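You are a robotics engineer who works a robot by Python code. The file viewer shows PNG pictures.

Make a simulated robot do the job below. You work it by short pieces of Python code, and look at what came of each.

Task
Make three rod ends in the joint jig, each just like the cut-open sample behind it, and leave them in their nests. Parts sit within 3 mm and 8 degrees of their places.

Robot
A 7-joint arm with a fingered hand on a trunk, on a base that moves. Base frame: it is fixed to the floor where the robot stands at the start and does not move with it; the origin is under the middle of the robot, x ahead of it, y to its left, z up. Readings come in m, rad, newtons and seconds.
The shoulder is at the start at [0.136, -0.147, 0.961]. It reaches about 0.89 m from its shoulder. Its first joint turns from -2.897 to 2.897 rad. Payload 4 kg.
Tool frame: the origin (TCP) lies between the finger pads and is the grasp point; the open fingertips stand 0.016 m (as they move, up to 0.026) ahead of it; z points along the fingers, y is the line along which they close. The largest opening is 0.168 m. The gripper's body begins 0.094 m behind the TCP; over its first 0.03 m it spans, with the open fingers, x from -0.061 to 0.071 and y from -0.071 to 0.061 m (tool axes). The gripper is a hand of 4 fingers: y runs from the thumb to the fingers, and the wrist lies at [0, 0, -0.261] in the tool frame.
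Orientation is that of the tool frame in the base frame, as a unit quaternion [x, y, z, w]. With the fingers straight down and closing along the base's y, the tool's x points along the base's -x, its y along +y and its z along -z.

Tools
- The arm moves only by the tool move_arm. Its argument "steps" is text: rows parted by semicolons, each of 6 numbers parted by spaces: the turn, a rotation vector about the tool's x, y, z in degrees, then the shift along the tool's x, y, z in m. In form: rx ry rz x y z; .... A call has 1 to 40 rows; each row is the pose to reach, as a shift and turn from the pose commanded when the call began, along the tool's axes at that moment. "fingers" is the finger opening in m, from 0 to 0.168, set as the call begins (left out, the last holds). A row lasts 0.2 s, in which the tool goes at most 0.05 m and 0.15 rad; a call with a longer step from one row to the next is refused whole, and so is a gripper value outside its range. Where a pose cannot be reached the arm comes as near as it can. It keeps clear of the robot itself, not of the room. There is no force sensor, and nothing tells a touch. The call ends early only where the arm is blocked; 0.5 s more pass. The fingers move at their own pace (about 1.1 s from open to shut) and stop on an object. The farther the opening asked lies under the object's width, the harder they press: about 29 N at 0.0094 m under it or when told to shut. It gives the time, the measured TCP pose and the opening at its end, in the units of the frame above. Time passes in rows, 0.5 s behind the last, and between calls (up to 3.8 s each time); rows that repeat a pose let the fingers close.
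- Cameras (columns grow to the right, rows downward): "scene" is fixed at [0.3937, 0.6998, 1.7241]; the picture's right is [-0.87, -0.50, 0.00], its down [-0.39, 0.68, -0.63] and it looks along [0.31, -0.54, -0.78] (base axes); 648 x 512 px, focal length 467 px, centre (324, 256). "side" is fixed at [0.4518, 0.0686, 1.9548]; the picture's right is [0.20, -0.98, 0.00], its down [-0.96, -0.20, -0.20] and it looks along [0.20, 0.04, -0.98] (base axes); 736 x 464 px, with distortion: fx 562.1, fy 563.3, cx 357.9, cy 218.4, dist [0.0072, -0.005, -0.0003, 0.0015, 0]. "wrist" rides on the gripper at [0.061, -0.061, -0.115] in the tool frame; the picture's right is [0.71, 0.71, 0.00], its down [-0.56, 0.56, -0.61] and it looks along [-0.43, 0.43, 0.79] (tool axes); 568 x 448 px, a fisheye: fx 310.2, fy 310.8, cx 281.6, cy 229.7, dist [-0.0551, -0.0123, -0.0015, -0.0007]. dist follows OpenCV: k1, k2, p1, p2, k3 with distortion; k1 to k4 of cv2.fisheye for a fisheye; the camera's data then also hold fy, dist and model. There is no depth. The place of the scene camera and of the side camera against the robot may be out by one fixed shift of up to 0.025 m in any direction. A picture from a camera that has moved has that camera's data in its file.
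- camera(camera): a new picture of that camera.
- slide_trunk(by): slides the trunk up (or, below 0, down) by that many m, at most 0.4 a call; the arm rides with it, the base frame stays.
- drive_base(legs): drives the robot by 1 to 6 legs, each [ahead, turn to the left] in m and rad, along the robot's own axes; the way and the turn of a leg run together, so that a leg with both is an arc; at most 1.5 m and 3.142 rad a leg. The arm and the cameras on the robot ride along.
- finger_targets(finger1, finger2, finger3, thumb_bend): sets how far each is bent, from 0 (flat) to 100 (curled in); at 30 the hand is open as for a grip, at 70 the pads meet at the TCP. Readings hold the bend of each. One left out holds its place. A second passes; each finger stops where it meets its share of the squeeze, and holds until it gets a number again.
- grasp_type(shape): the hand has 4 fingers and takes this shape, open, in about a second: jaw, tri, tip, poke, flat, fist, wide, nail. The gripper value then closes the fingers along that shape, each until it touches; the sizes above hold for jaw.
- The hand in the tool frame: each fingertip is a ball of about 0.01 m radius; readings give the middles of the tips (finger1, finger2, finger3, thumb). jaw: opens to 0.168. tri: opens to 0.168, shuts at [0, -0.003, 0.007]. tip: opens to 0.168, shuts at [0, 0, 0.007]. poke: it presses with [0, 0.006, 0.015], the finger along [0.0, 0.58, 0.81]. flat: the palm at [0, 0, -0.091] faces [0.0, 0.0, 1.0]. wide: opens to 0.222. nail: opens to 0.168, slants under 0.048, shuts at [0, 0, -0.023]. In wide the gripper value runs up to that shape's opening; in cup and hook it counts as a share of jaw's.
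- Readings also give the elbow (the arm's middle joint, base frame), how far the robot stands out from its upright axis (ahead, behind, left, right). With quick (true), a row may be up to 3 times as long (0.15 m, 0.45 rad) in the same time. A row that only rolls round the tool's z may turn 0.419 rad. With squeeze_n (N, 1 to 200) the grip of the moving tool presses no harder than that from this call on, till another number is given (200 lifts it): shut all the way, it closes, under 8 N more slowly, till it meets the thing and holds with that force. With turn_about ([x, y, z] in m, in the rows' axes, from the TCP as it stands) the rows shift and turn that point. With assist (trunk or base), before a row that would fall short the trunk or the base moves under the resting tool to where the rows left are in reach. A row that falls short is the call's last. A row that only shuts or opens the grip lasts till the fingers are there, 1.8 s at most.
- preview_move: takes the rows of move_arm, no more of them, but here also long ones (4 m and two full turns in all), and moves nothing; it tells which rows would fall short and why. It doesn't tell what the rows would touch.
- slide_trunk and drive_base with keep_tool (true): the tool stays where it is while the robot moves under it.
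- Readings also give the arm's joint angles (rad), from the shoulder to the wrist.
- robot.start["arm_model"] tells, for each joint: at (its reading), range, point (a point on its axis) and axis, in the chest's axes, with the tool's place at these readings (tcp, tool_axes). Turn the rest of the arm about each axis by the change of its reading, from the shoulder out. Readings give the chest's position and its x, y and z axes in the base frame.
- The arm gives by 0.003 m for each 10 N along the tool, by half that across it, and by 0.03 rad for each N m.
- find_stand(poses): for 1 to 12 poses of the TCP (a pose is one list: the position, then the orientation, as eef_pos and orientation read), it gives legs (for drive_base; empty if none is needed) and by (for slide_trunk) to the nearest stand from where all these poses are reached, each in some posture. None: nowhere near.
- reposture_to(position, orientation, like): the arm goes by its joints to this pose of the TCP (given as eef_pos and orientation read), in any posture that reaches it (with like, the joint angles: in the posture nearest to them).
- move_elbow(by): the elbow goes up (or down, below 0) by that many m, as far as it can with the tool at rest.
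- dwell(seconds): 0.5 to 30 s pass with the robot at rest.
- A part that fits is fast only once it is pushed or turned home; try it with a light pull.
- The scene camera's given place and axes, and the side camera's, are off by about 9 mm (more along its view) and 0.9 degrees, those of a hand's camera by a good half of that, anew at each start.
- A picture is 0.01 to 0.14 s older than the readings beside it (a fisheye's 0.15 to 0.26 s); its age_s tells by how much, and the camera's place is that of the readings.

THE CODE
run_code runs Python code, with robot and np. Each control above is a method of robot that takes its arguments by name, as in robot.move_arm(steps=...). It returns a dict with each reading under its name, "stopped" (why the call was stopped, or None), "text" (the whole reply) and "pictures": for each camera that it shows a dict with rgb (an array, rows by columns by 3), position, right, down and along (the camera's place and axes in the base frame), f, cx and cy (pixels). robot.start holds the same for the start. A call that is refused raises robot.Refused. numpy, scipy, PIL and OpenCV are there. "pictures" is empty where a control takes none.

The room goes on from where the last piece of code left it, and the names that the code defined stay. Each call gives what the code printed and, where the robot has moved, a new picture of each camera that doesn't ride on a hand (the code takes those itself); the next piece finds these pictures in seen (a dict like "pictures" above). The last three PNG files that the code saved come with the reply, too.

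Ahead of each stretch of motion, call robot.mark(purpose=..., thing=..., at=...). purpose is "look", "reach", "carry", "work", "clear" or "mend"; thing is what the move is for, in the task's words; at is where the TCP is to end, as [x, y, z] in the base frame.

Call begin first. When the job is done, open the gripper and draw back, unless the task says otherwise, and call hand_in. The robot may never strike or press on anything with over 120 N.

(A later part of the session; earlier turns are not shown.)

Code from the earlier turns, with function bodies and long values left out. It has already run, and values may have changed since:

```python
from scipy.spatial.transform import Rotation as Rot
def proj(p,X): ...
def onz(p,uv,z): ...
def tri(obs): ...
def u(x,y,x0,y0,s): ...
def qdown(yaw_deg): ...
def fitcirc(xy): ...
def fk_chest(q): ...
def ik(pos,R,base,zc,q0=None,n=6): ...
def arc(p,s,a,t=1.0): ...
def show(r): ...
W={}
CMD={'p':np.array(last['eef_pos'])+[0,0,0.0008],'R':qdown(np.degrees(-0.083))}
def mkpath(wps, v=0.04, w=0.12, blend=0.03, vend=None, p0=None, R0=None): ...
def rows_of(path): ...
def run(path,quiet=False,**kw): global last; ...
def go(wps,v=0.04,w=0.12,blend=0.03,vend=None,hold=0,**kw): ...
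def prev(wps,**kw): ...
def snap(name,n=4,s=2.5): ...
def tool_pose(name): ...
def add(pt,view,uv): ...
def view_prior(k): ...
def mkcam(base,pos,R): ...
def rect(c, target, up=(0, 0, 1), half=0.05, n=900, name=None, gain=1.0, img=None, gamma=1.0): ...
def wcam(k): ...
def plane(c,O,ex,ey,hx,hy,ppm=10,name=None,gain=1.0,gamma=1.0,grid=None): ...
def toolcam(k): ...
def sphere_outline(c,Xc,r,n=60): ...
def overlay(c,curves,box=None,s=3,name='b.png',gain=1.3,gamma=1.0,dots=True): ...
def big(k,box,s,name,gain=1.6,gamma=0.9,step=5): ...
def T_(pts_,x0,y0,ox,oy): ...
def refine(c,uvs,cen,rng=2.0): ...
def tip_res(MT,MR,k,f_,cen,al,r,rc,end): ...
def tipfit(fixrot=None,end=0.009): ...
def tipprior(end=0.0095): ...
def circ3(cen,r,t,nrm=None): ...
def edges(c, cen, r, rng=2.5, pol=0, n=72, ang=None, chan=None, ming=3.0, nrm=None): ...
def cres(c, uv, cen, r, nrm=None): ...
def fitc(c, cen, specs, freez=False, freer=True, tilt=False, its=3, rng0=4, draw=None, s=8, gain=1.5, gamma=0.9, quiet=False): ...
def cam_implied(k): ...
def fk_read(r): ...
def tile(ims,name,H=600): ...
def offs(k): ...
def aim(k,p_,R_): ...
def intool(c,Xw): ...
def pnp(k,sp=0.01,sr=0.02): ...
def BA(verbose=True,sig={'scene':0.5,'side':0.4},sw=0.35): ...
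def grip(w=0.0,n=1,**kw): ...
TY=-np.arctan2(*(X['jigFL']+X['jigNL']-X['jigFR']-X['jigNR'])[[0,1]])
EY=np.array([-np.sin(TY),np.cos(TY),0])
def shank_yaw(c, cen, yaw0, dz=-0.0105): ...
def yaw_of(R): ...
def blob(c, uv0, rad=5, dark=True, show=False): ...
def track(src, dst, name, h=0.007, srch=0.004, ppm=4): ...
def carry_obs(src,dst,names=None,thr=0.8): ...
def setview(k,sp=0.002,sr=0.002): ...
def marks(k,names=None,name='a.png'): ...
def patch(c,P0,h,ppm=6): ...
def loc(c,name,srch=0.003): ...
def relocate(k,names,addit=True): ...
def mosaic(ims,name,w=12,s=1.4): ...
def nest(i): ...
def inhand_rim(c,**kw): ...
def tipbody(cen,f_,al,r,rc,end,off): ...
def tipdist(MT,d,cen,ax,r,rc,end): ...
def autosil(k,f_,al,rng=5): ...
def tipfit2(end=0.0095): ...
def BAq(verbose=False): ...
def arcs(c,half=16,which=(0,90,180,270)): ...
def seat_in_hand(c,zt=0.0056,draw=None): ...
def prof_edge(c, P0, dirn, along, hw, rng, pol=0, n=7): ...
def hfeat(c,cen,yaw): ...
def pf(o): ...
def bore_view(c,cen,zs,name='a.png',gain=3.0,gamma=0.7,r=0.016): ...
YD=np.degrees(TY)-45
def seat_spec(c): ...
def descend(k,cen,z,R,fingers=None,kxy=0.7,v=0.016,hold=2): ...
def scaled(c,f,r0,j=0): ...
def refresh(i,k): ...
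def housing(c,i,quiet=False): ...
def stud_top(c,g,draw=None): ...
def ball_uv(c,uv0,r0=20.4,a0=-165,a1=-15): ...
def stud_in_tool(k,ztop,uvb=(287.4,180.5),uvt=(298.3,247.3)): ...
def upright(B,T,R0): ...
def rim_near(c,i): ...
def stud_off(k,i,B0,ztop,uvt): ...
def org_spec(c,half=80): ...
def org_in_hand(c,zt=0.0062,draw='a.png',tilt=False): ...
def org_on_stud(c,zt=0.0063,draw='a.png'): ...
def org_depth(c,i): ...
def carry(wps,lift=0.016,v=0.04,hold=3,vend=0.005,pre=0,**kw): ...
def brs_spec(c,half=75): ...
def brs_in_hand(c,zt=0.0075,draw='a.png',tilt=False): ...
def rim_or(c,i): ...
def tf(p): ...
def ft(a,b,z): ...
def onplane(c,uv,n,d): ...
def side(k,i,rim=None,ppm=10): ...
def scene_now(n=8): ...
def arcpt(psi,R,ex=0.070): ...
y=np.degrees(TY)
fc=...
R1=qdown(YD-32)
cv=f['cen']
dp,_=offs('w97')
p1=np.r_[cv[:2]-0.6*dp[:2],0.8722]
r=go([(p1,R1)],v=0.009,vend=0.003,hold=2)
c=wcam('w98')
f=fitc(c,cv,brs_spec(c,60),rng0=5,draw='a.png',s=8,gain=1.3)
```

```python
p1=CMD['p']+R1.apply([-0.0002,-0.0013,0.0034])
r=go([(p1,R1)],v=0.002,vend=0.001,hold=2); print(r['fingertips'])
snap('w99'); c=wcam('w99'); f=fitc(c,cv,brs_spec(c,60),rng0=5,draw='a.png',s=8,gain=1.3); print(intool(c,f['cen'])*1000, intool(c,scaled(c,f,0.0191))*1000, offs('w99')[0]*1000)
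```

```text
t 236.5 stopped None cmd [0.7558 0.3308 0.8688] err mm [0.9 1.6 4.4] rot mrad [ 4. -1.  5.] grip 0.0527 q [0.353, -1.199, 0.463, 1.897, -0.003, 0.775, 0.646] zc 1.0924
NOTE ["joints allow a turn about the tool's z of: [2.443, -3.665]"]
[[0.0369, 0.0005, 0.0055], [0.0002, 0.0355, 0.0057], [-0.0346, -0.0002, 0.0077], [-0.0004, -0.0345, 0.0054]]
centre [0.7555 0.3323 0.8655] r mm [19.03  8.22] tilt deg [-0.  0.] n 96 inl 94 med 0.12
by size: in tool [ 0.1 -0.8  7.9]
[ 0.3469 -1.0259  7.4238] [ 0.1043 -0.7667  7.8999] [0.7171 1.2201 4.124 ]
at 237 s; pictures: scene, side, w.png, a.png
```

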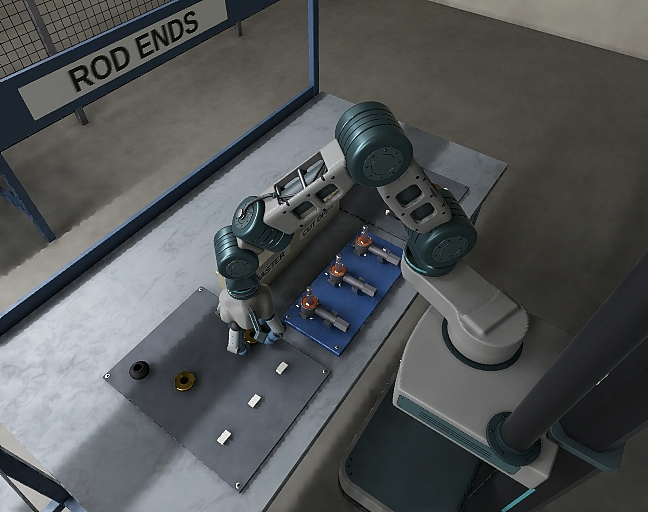

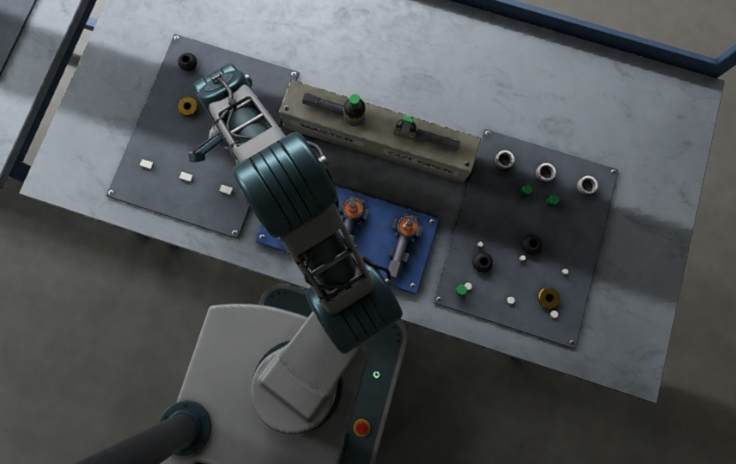

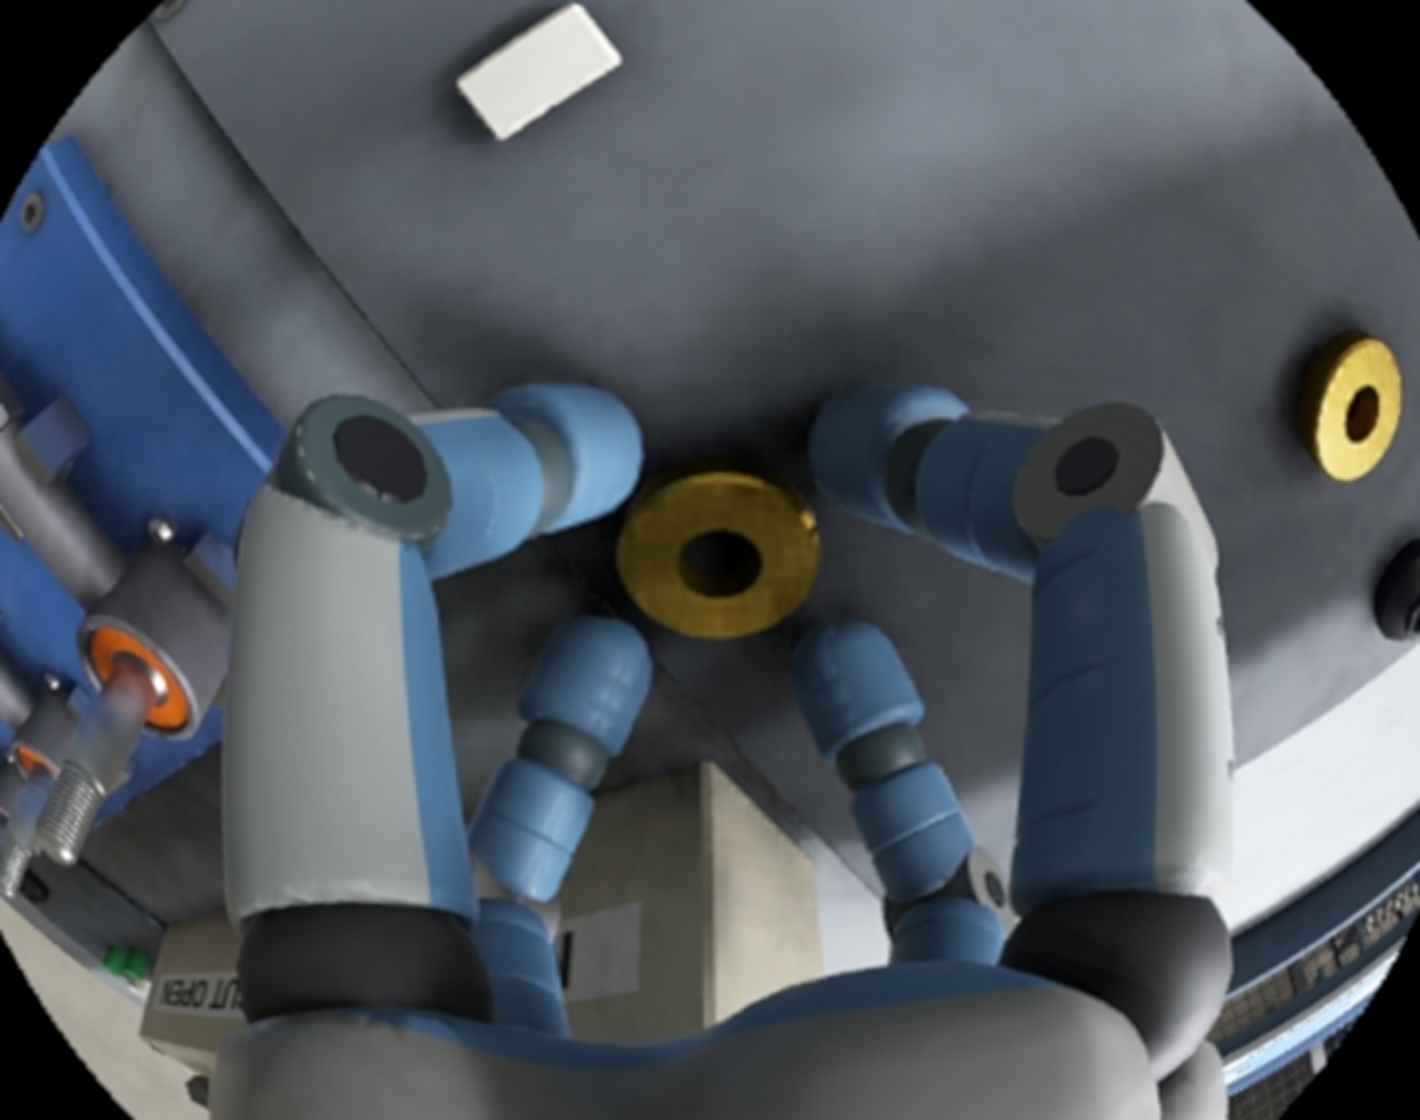

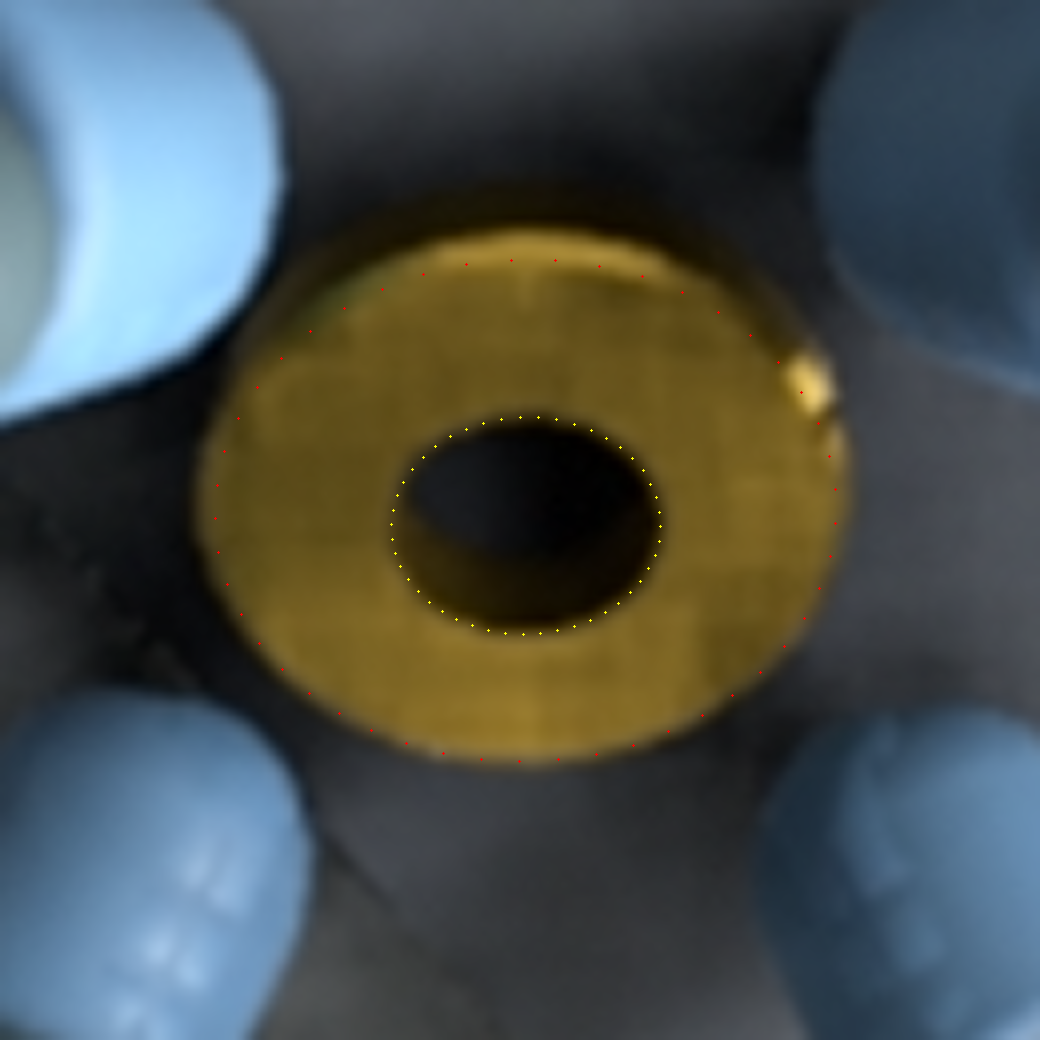

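```python
p1=CMD['p']+R1.apply([0.0,-0.0007,-0.0034])
r=run([(p1,R1)]*5,fingers=0,squeeze_n=4); print(r['fingertips'])
snap('w100')
r=run([(p1+[0,0,z],R1) for z in(0.002,0.005,0.007,0.007)]); print(r['fingertips'])
snap('w101')
def hole(k,zt=0.008,draw=None):
    ct=toolcam(k); ct['tool']=(np.zeros(3),Rot.identity())
    c=wcam(k); g=c['tool'][0]+c['tool'][1].apply([0,0,zt])
    sp=[dict(r=0.0191,pol=-1,chan=(.5,.5,-1),ang=arcs(c,20,(0,))),dict(r=0.0200,dz=-0.001,pol=-1,chan=(.5,.5,-1),ang=arcs(c,12,(95,265))),dict(r=0.0082,pol=1,chan=(.5,.5,0))]
    f=fitc(c,g,sp,rng0=5,its=4,draw=draw,s=8,gain=1.3,quiet=True); print(k,'t',W[k]['r']['t'],'px',proj(c,f['cen'])[0].round(2),'in tool',(intool(c,f['cen'])*1000).round(2),'r',(f['r']*1000).round(2),'grip',W[k]['r']['grip_width']); return f
hole('w100'); hole('w101',draw='a.png');
```

```text
t 238.0 stopped None cmd [0.7551 0.3307 0.8722] err mm [-1.5 -1.1  0.9] rot mrad [ 1. -1.  7.] grip 0.037 q [0.353, -1.206, 0.456, 1.906, 0.002, 0.777, 0.646] zc 1.0924
NOTE ["joints allow a turn about the tool's z of: [2.443, -3.665]"]
[[0.0263, -0.0004, 0.0059], [-0.0009, 0.0289, 0.0056], [-0.0284, -0.0001, 0.0061], [0.0003, -0.0257, 0.006]]
t 239.0 stopped None cmd [0.7551 0.3307 0.8792] err mm [-1.2  0.5  0.1] rot mrad [0. 0. 5.] grip 0.0365 q [0.349, -1.203, 0.443, 1.901, 0.002, 0.796, 0.646] zc 1.0923
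NOTE ["joints allow a turn about the tool's z of: [2.443, -3.665]"]
[[0.0263, -0.0004, 0.0059], [-0.0009, 0.0289, 0.0056], [-0.0284, -0.0001, 0.0061], [-0.0003, -0.0255, 0.006]]
w100 t 238.0 px [290.5  229.45] in tool [-0.44  2.09  8.  ] r [19.15 20.33  8.25] grip 0.037
w101 t 239.0 px [290.93 228.76] in tool [0.01 1.93 8.  ] r [19.14 20.09  8.23] grip 0.0365
at 239 s; pictures: scene, side, w.png, a.png
```

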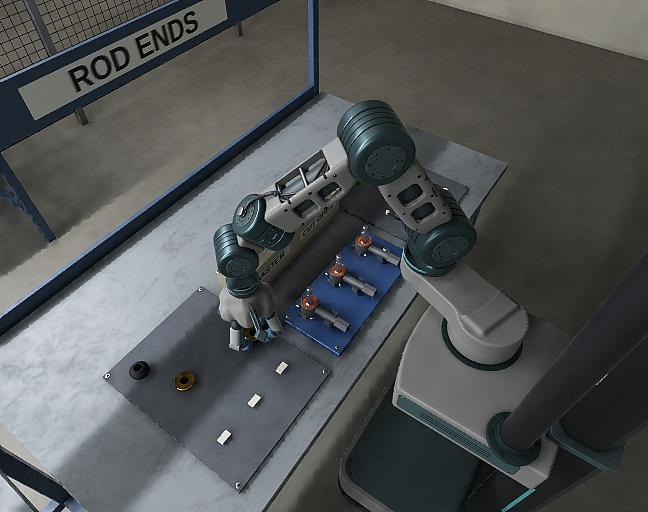

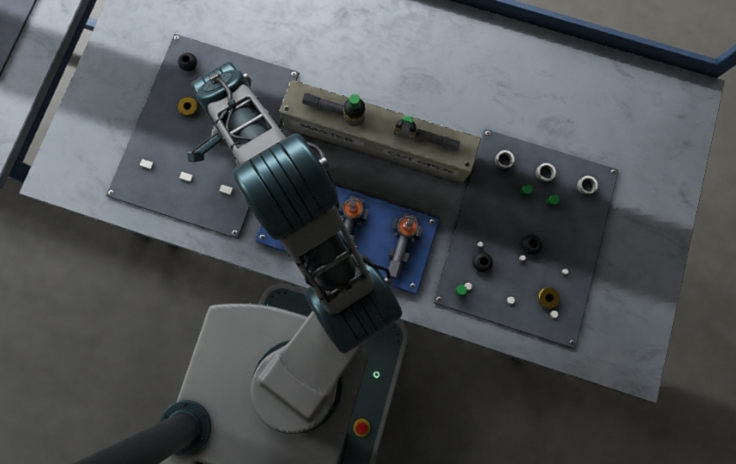

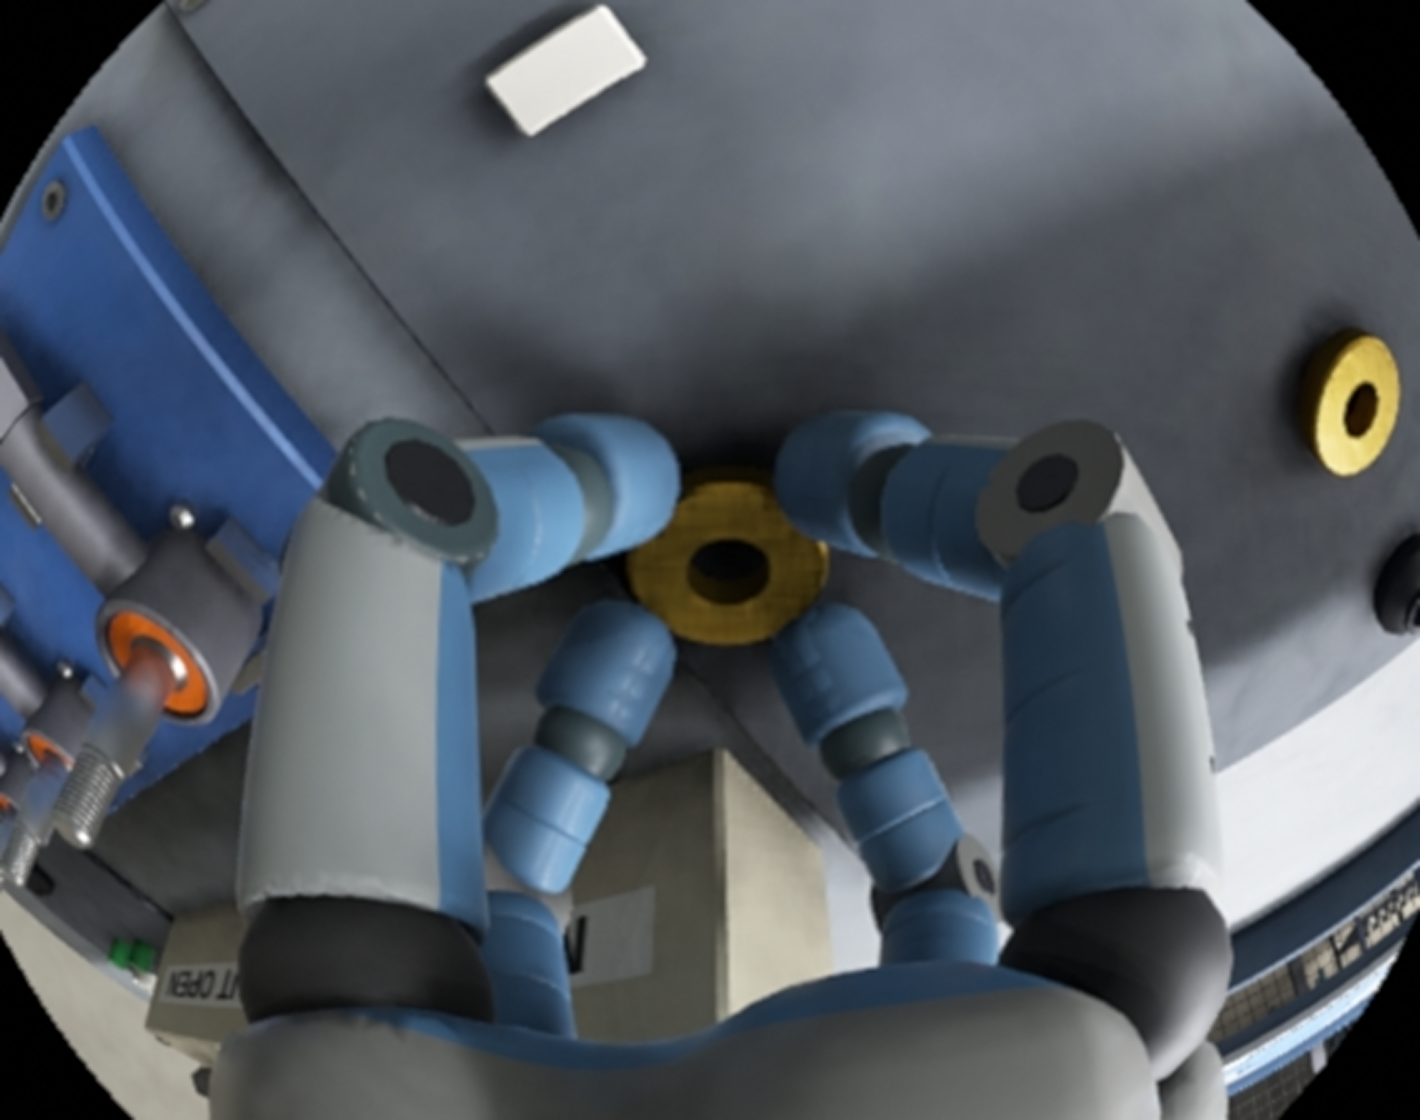

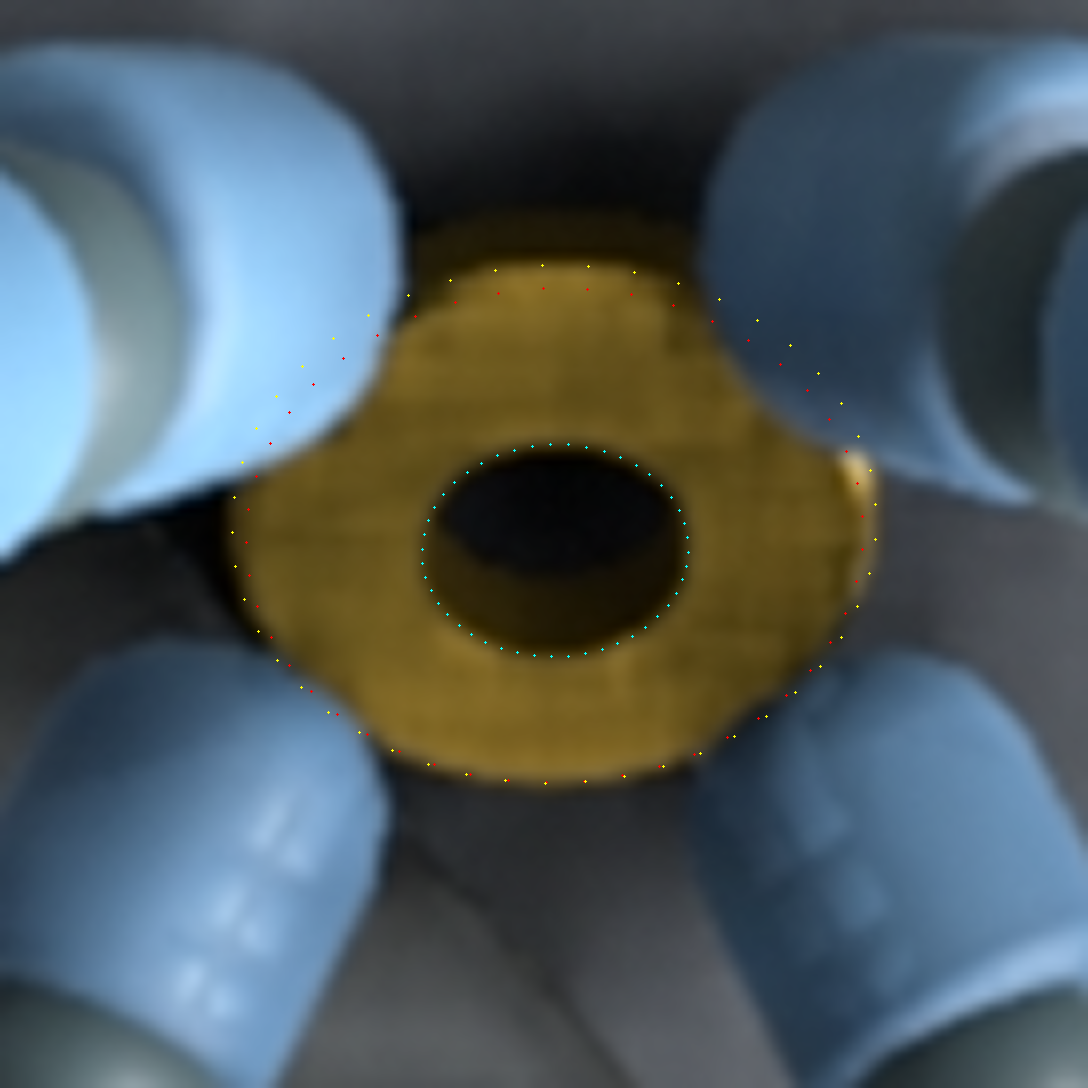

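```python
r=robot.dwell(seconds=4); last=r; print(r['fingertips'],r['grip_width'])
snap('w102'); hole('w101'); hole('w102',draw='a.png');
```

```text
[[0.0189, 0.0007, 0.0069], [0.0009, 0.022, 0.0076], [-0.0201, 0.0004, 0.0066], [0.0, -0.0163, 0.0078]] 0.0157
w101 t 239.0 px [290.93 228.76] in tool [0.01 1.93 8.  ] r [19.14 20.09  8.23] grip 0.0365
w102 t 243.0 px [290.31 223.5 ] in tool [ 2.02 -0.61  8.  ] r [19.1  19.79  5.96] grip 0.0157
at 243 s; pictures: scene, side, w.png, a.png
```

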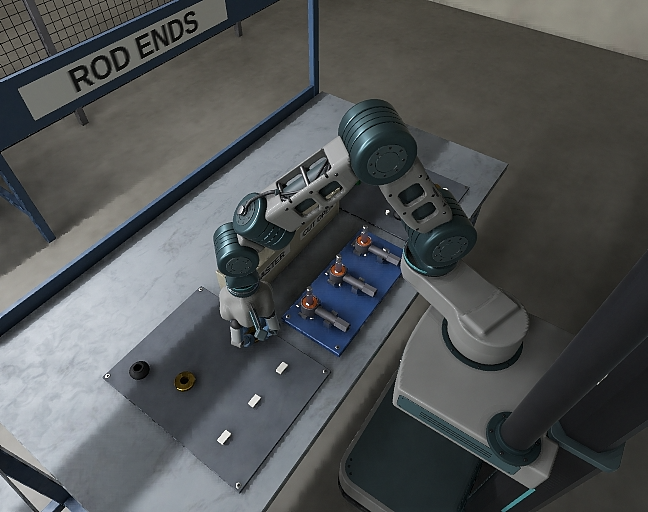

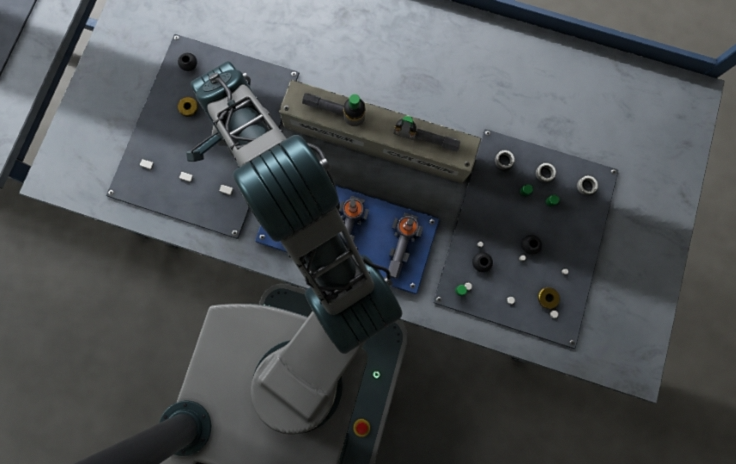

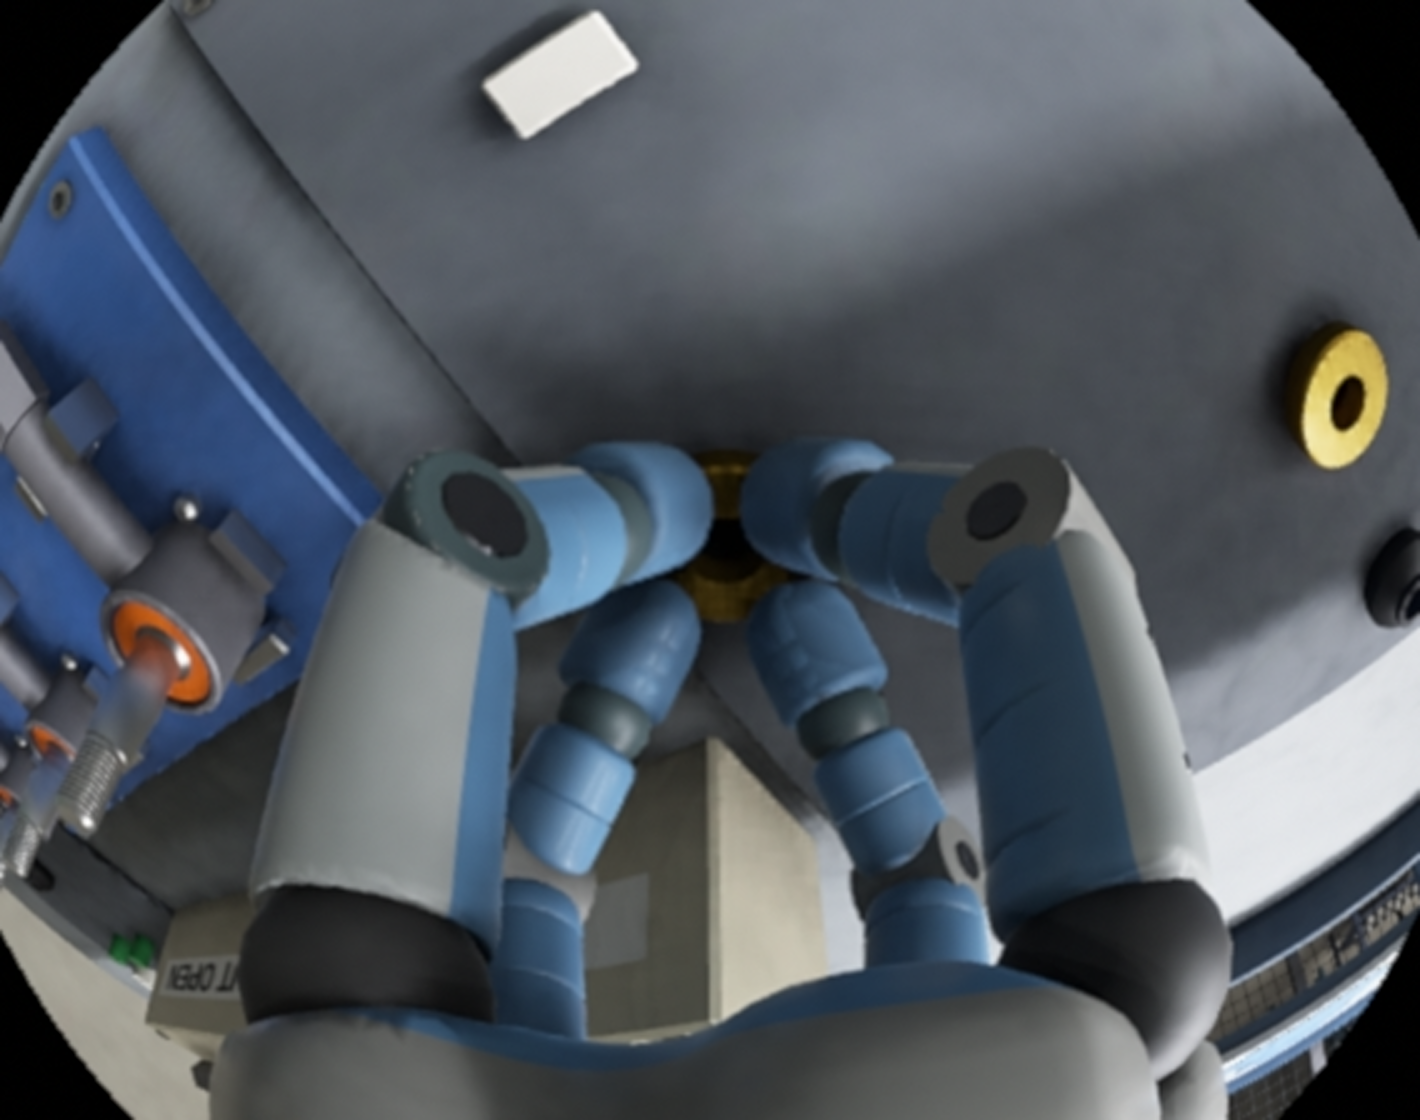

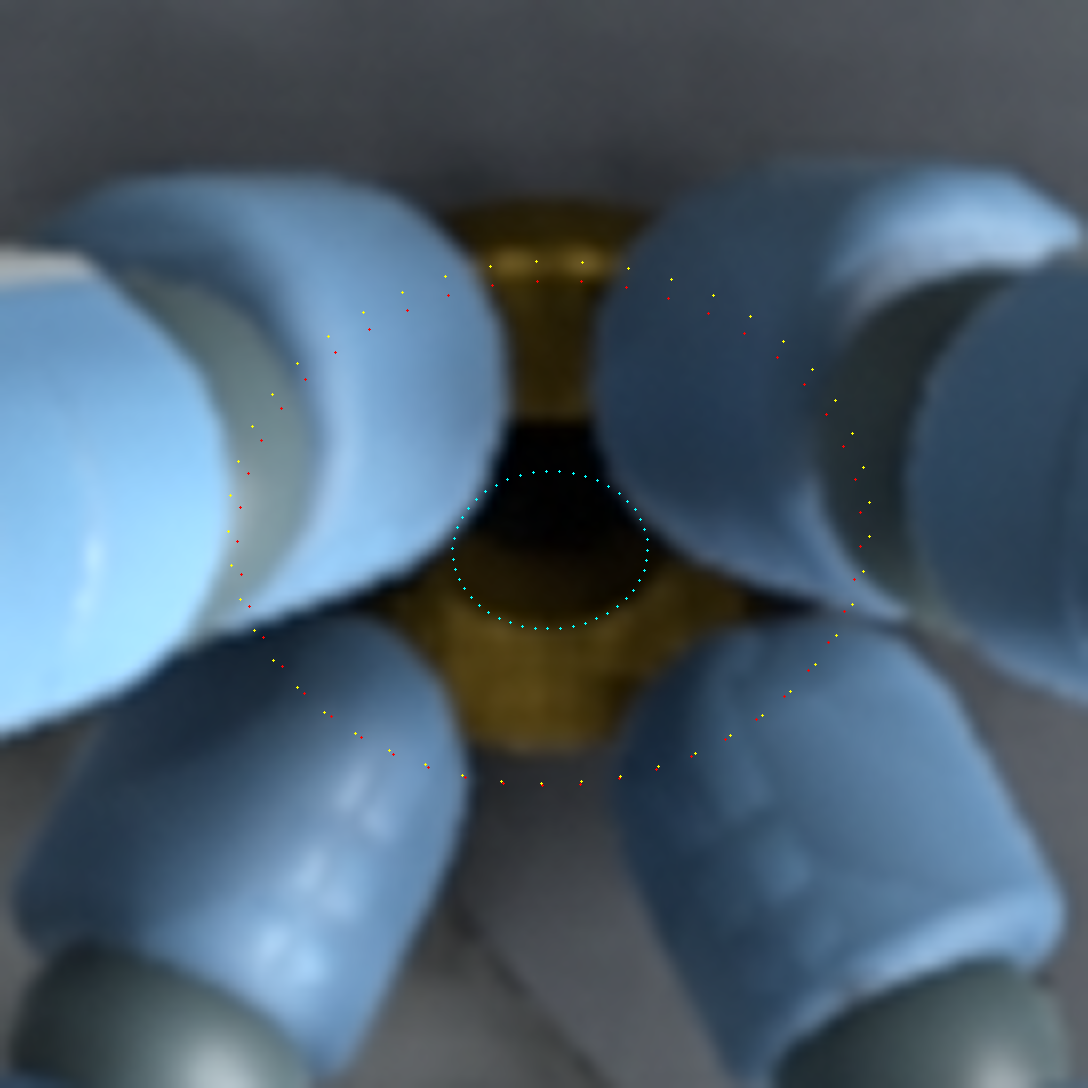

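```python
r=go([(np.r_[CMD['p'][:2]+[0.0005,0.001],0.895],R1)],v=0.008,vend=0.005,quiet=True)
r=robot.grasp_type(shape='nail'); last=r
r=go([(np.r_[CMD['p'][:2],0.890],R1)],v=0.001,vend=0.001,hold=1,fingers=0.048,squeeze_n=15,quiet=True); print(r['fingertips'],r['grip_width'])
r=go([(np.r_[CMD['p'][:2],0.868],R1)],v=0.008,vend=0.003,hold=2); print(r['fingertips'],r['grip_width'])
snap('w103'); c=wcam('w103'); f=fitc(c,cv,brs_spec(c,60),rng0=6,its=4,draw='a.png',s=8,gain=1.3); print(f['cen'],intool(c,f['cen'])*1000, intool(c,scaled(c,f,0.0191))*1000, offs('w103')[0]*1000)
```

```text
NOTE ["joints allow a turn about the tool's z of: [2.443, -3.665]"]
NOTE ["joints allow a turn about the tool's z of: [2.443, -3.665]"]
[[0.1239, -0.0006, -0.0123], [0.0009, 0.0328, -0.0238], [-0.1242, -0.0004, -0.0129], [-0.0004, -0.0338, -0.0219]] 0.0485
t 249.9 stopped None cmd [0.7556 0.3317 0.868 ] err mm [-1.3  0.9  0.7] rot mrad [0. 0. 5.] grip 0.0485 q [0.34, -1.194, 0.468, 1.908, 0.002, 0.766, 0.646] zc 1.0924
NOTE ["joints allow a turn about the tool's z of: [2.443, -3.665]"]
[[0.1239, -0.0006, -0.0123], [0.0009, 0.0328, -0.0238], [-0.1242, -0.0004, -0.0129], [-0.0004, -0.0338, -0.0219]] 0.0485
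centre [0.7574 0.3317 0.8655] r mm [19.05  8.19] tilt deg [-0.  0.] n 96 inl 96 med 0.10
by size: in tool [-0.8  2.8  2.7]
[0.7574 0.3317 0.8655] [-0.6077  2.5962  2.3963] [-0.7697  2.776   2.6964] [-0.8359  0.2653 -0.1046]
at 250 s; pictures: scene, side, w.png, a.png
```

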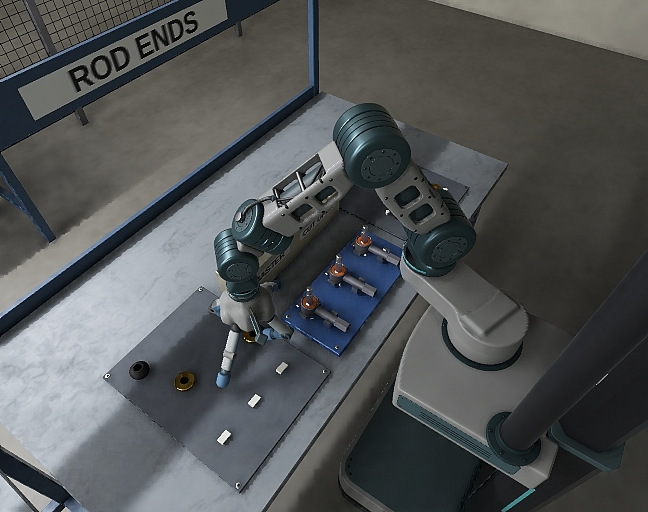

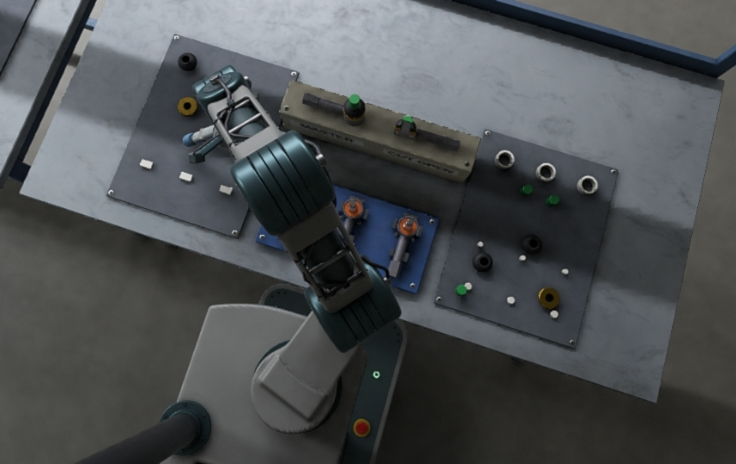

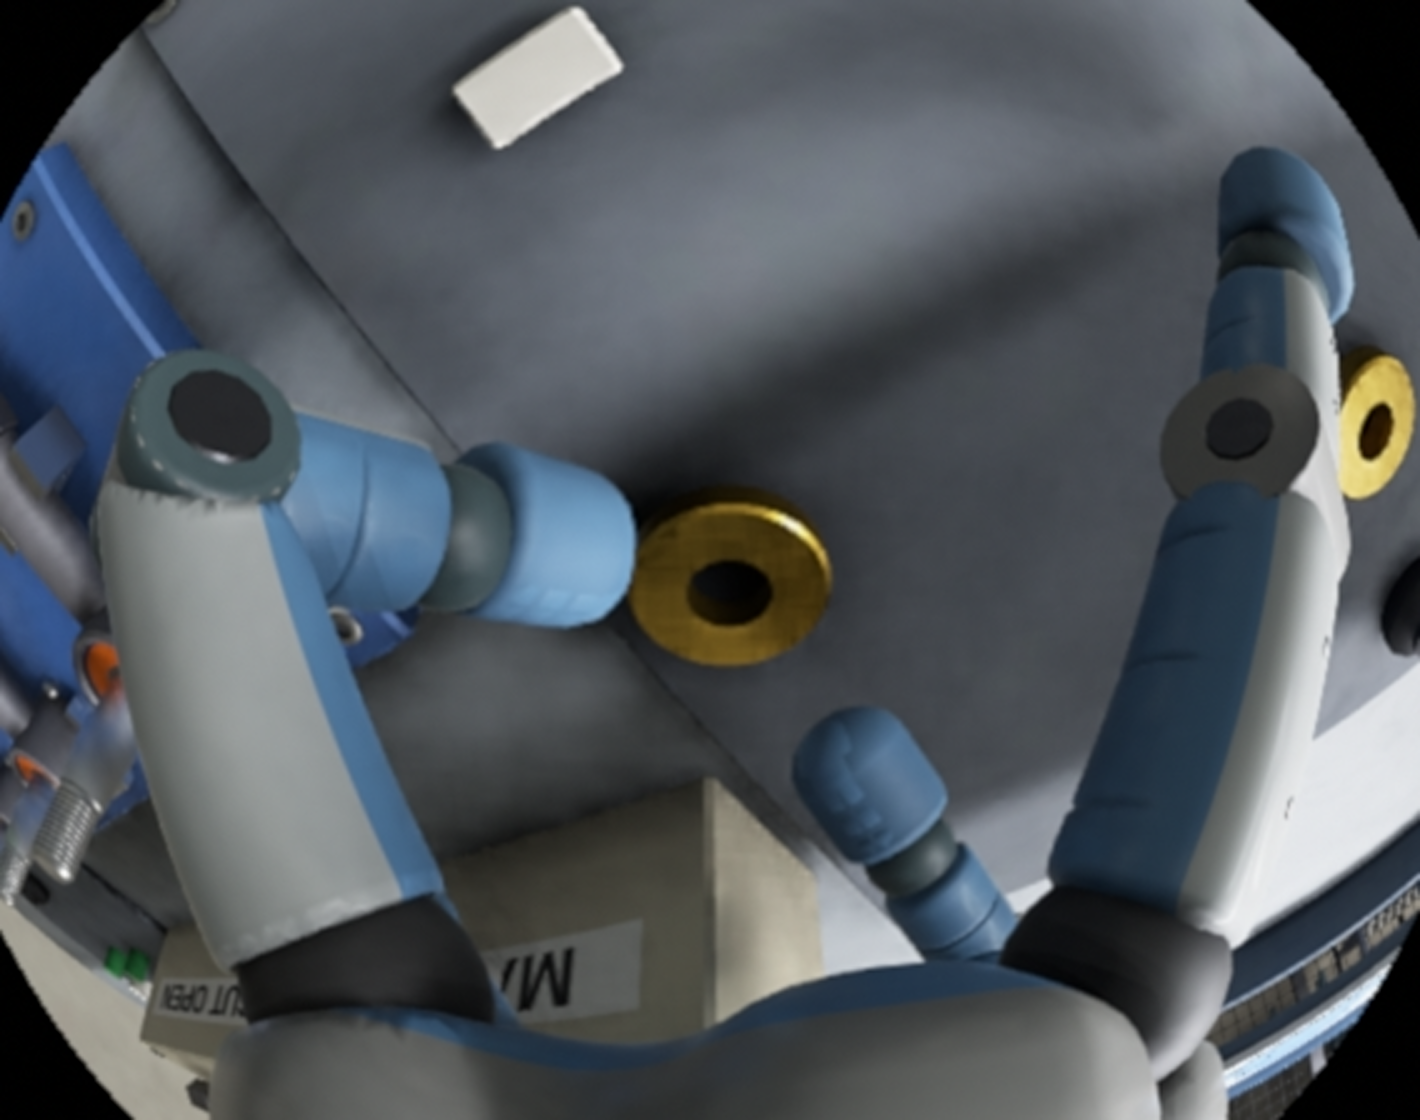

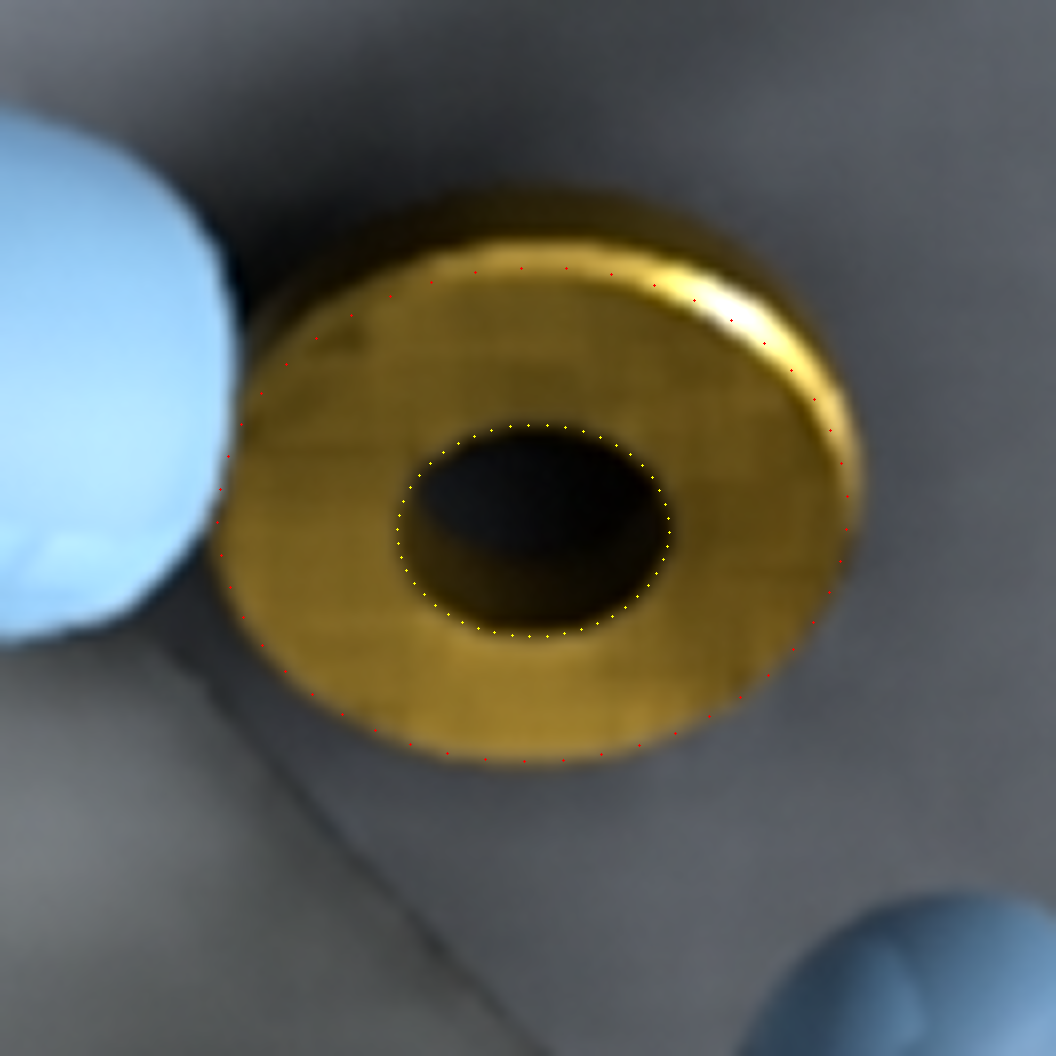

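```python
cv=f['cen']; p1=CMD['p']+R1.apply([-0.0006,0.0027,0]); p1[2]=0.8415
r=go([(np.r_[p1[:2],0.861],R1),(p1,R1)],v=0.006,vend=0.002,blend=0.003,hold=2); print(r['fingertips'],r['grip_width'])
snap('w104'); c=wcam('w104'); f=fitc(c,cv,[dict(r=0.0191,pol=-1,chan=(.5,.5,-1),ang=arcs(c,25,(-10,))),dict(r=0.0082,pol=1,chan=(.5,.5,0))],rng0=6,its=4,draw='a.png',s=6,gain=1.3); print(f['cen'],intool(c,f['cen'])*1000, offs('w104')[0]*1000)
```

```text
t 252.2 stopped None cmd [0.7584 0.3315 0.8415] err mm [-0.3  0.8  3.8] rot mrad [17. -5.  7.] grip 0.0485 q [0.346, -1.18, 0.529, 1.909, -0.012, 0.691, 0.637] zc 1.0924
NOTE ["joints allow a turn about the tool's z of: [2.443, -3.665]"]
[[0.1273, 0.0001, -0.0153], [0.0009, 0.0328, -0.0238], [-0.1266, 0.0001, -0.0139], [-0.0004, -0.0338, -0.0219]] 0.0485
centre [0.7577 0.3315 0.8655] r mm [19.14  8.34] tilt deg [0. 0.] n 82 inl 82 med 0.05
[0.7577 0.3315 0.8655] [  0.0115  -0.1978 -19.4732] [-0.4224  0.415   4.5304]
at 252 s; pictures: scene, side, w.png, a.png
```

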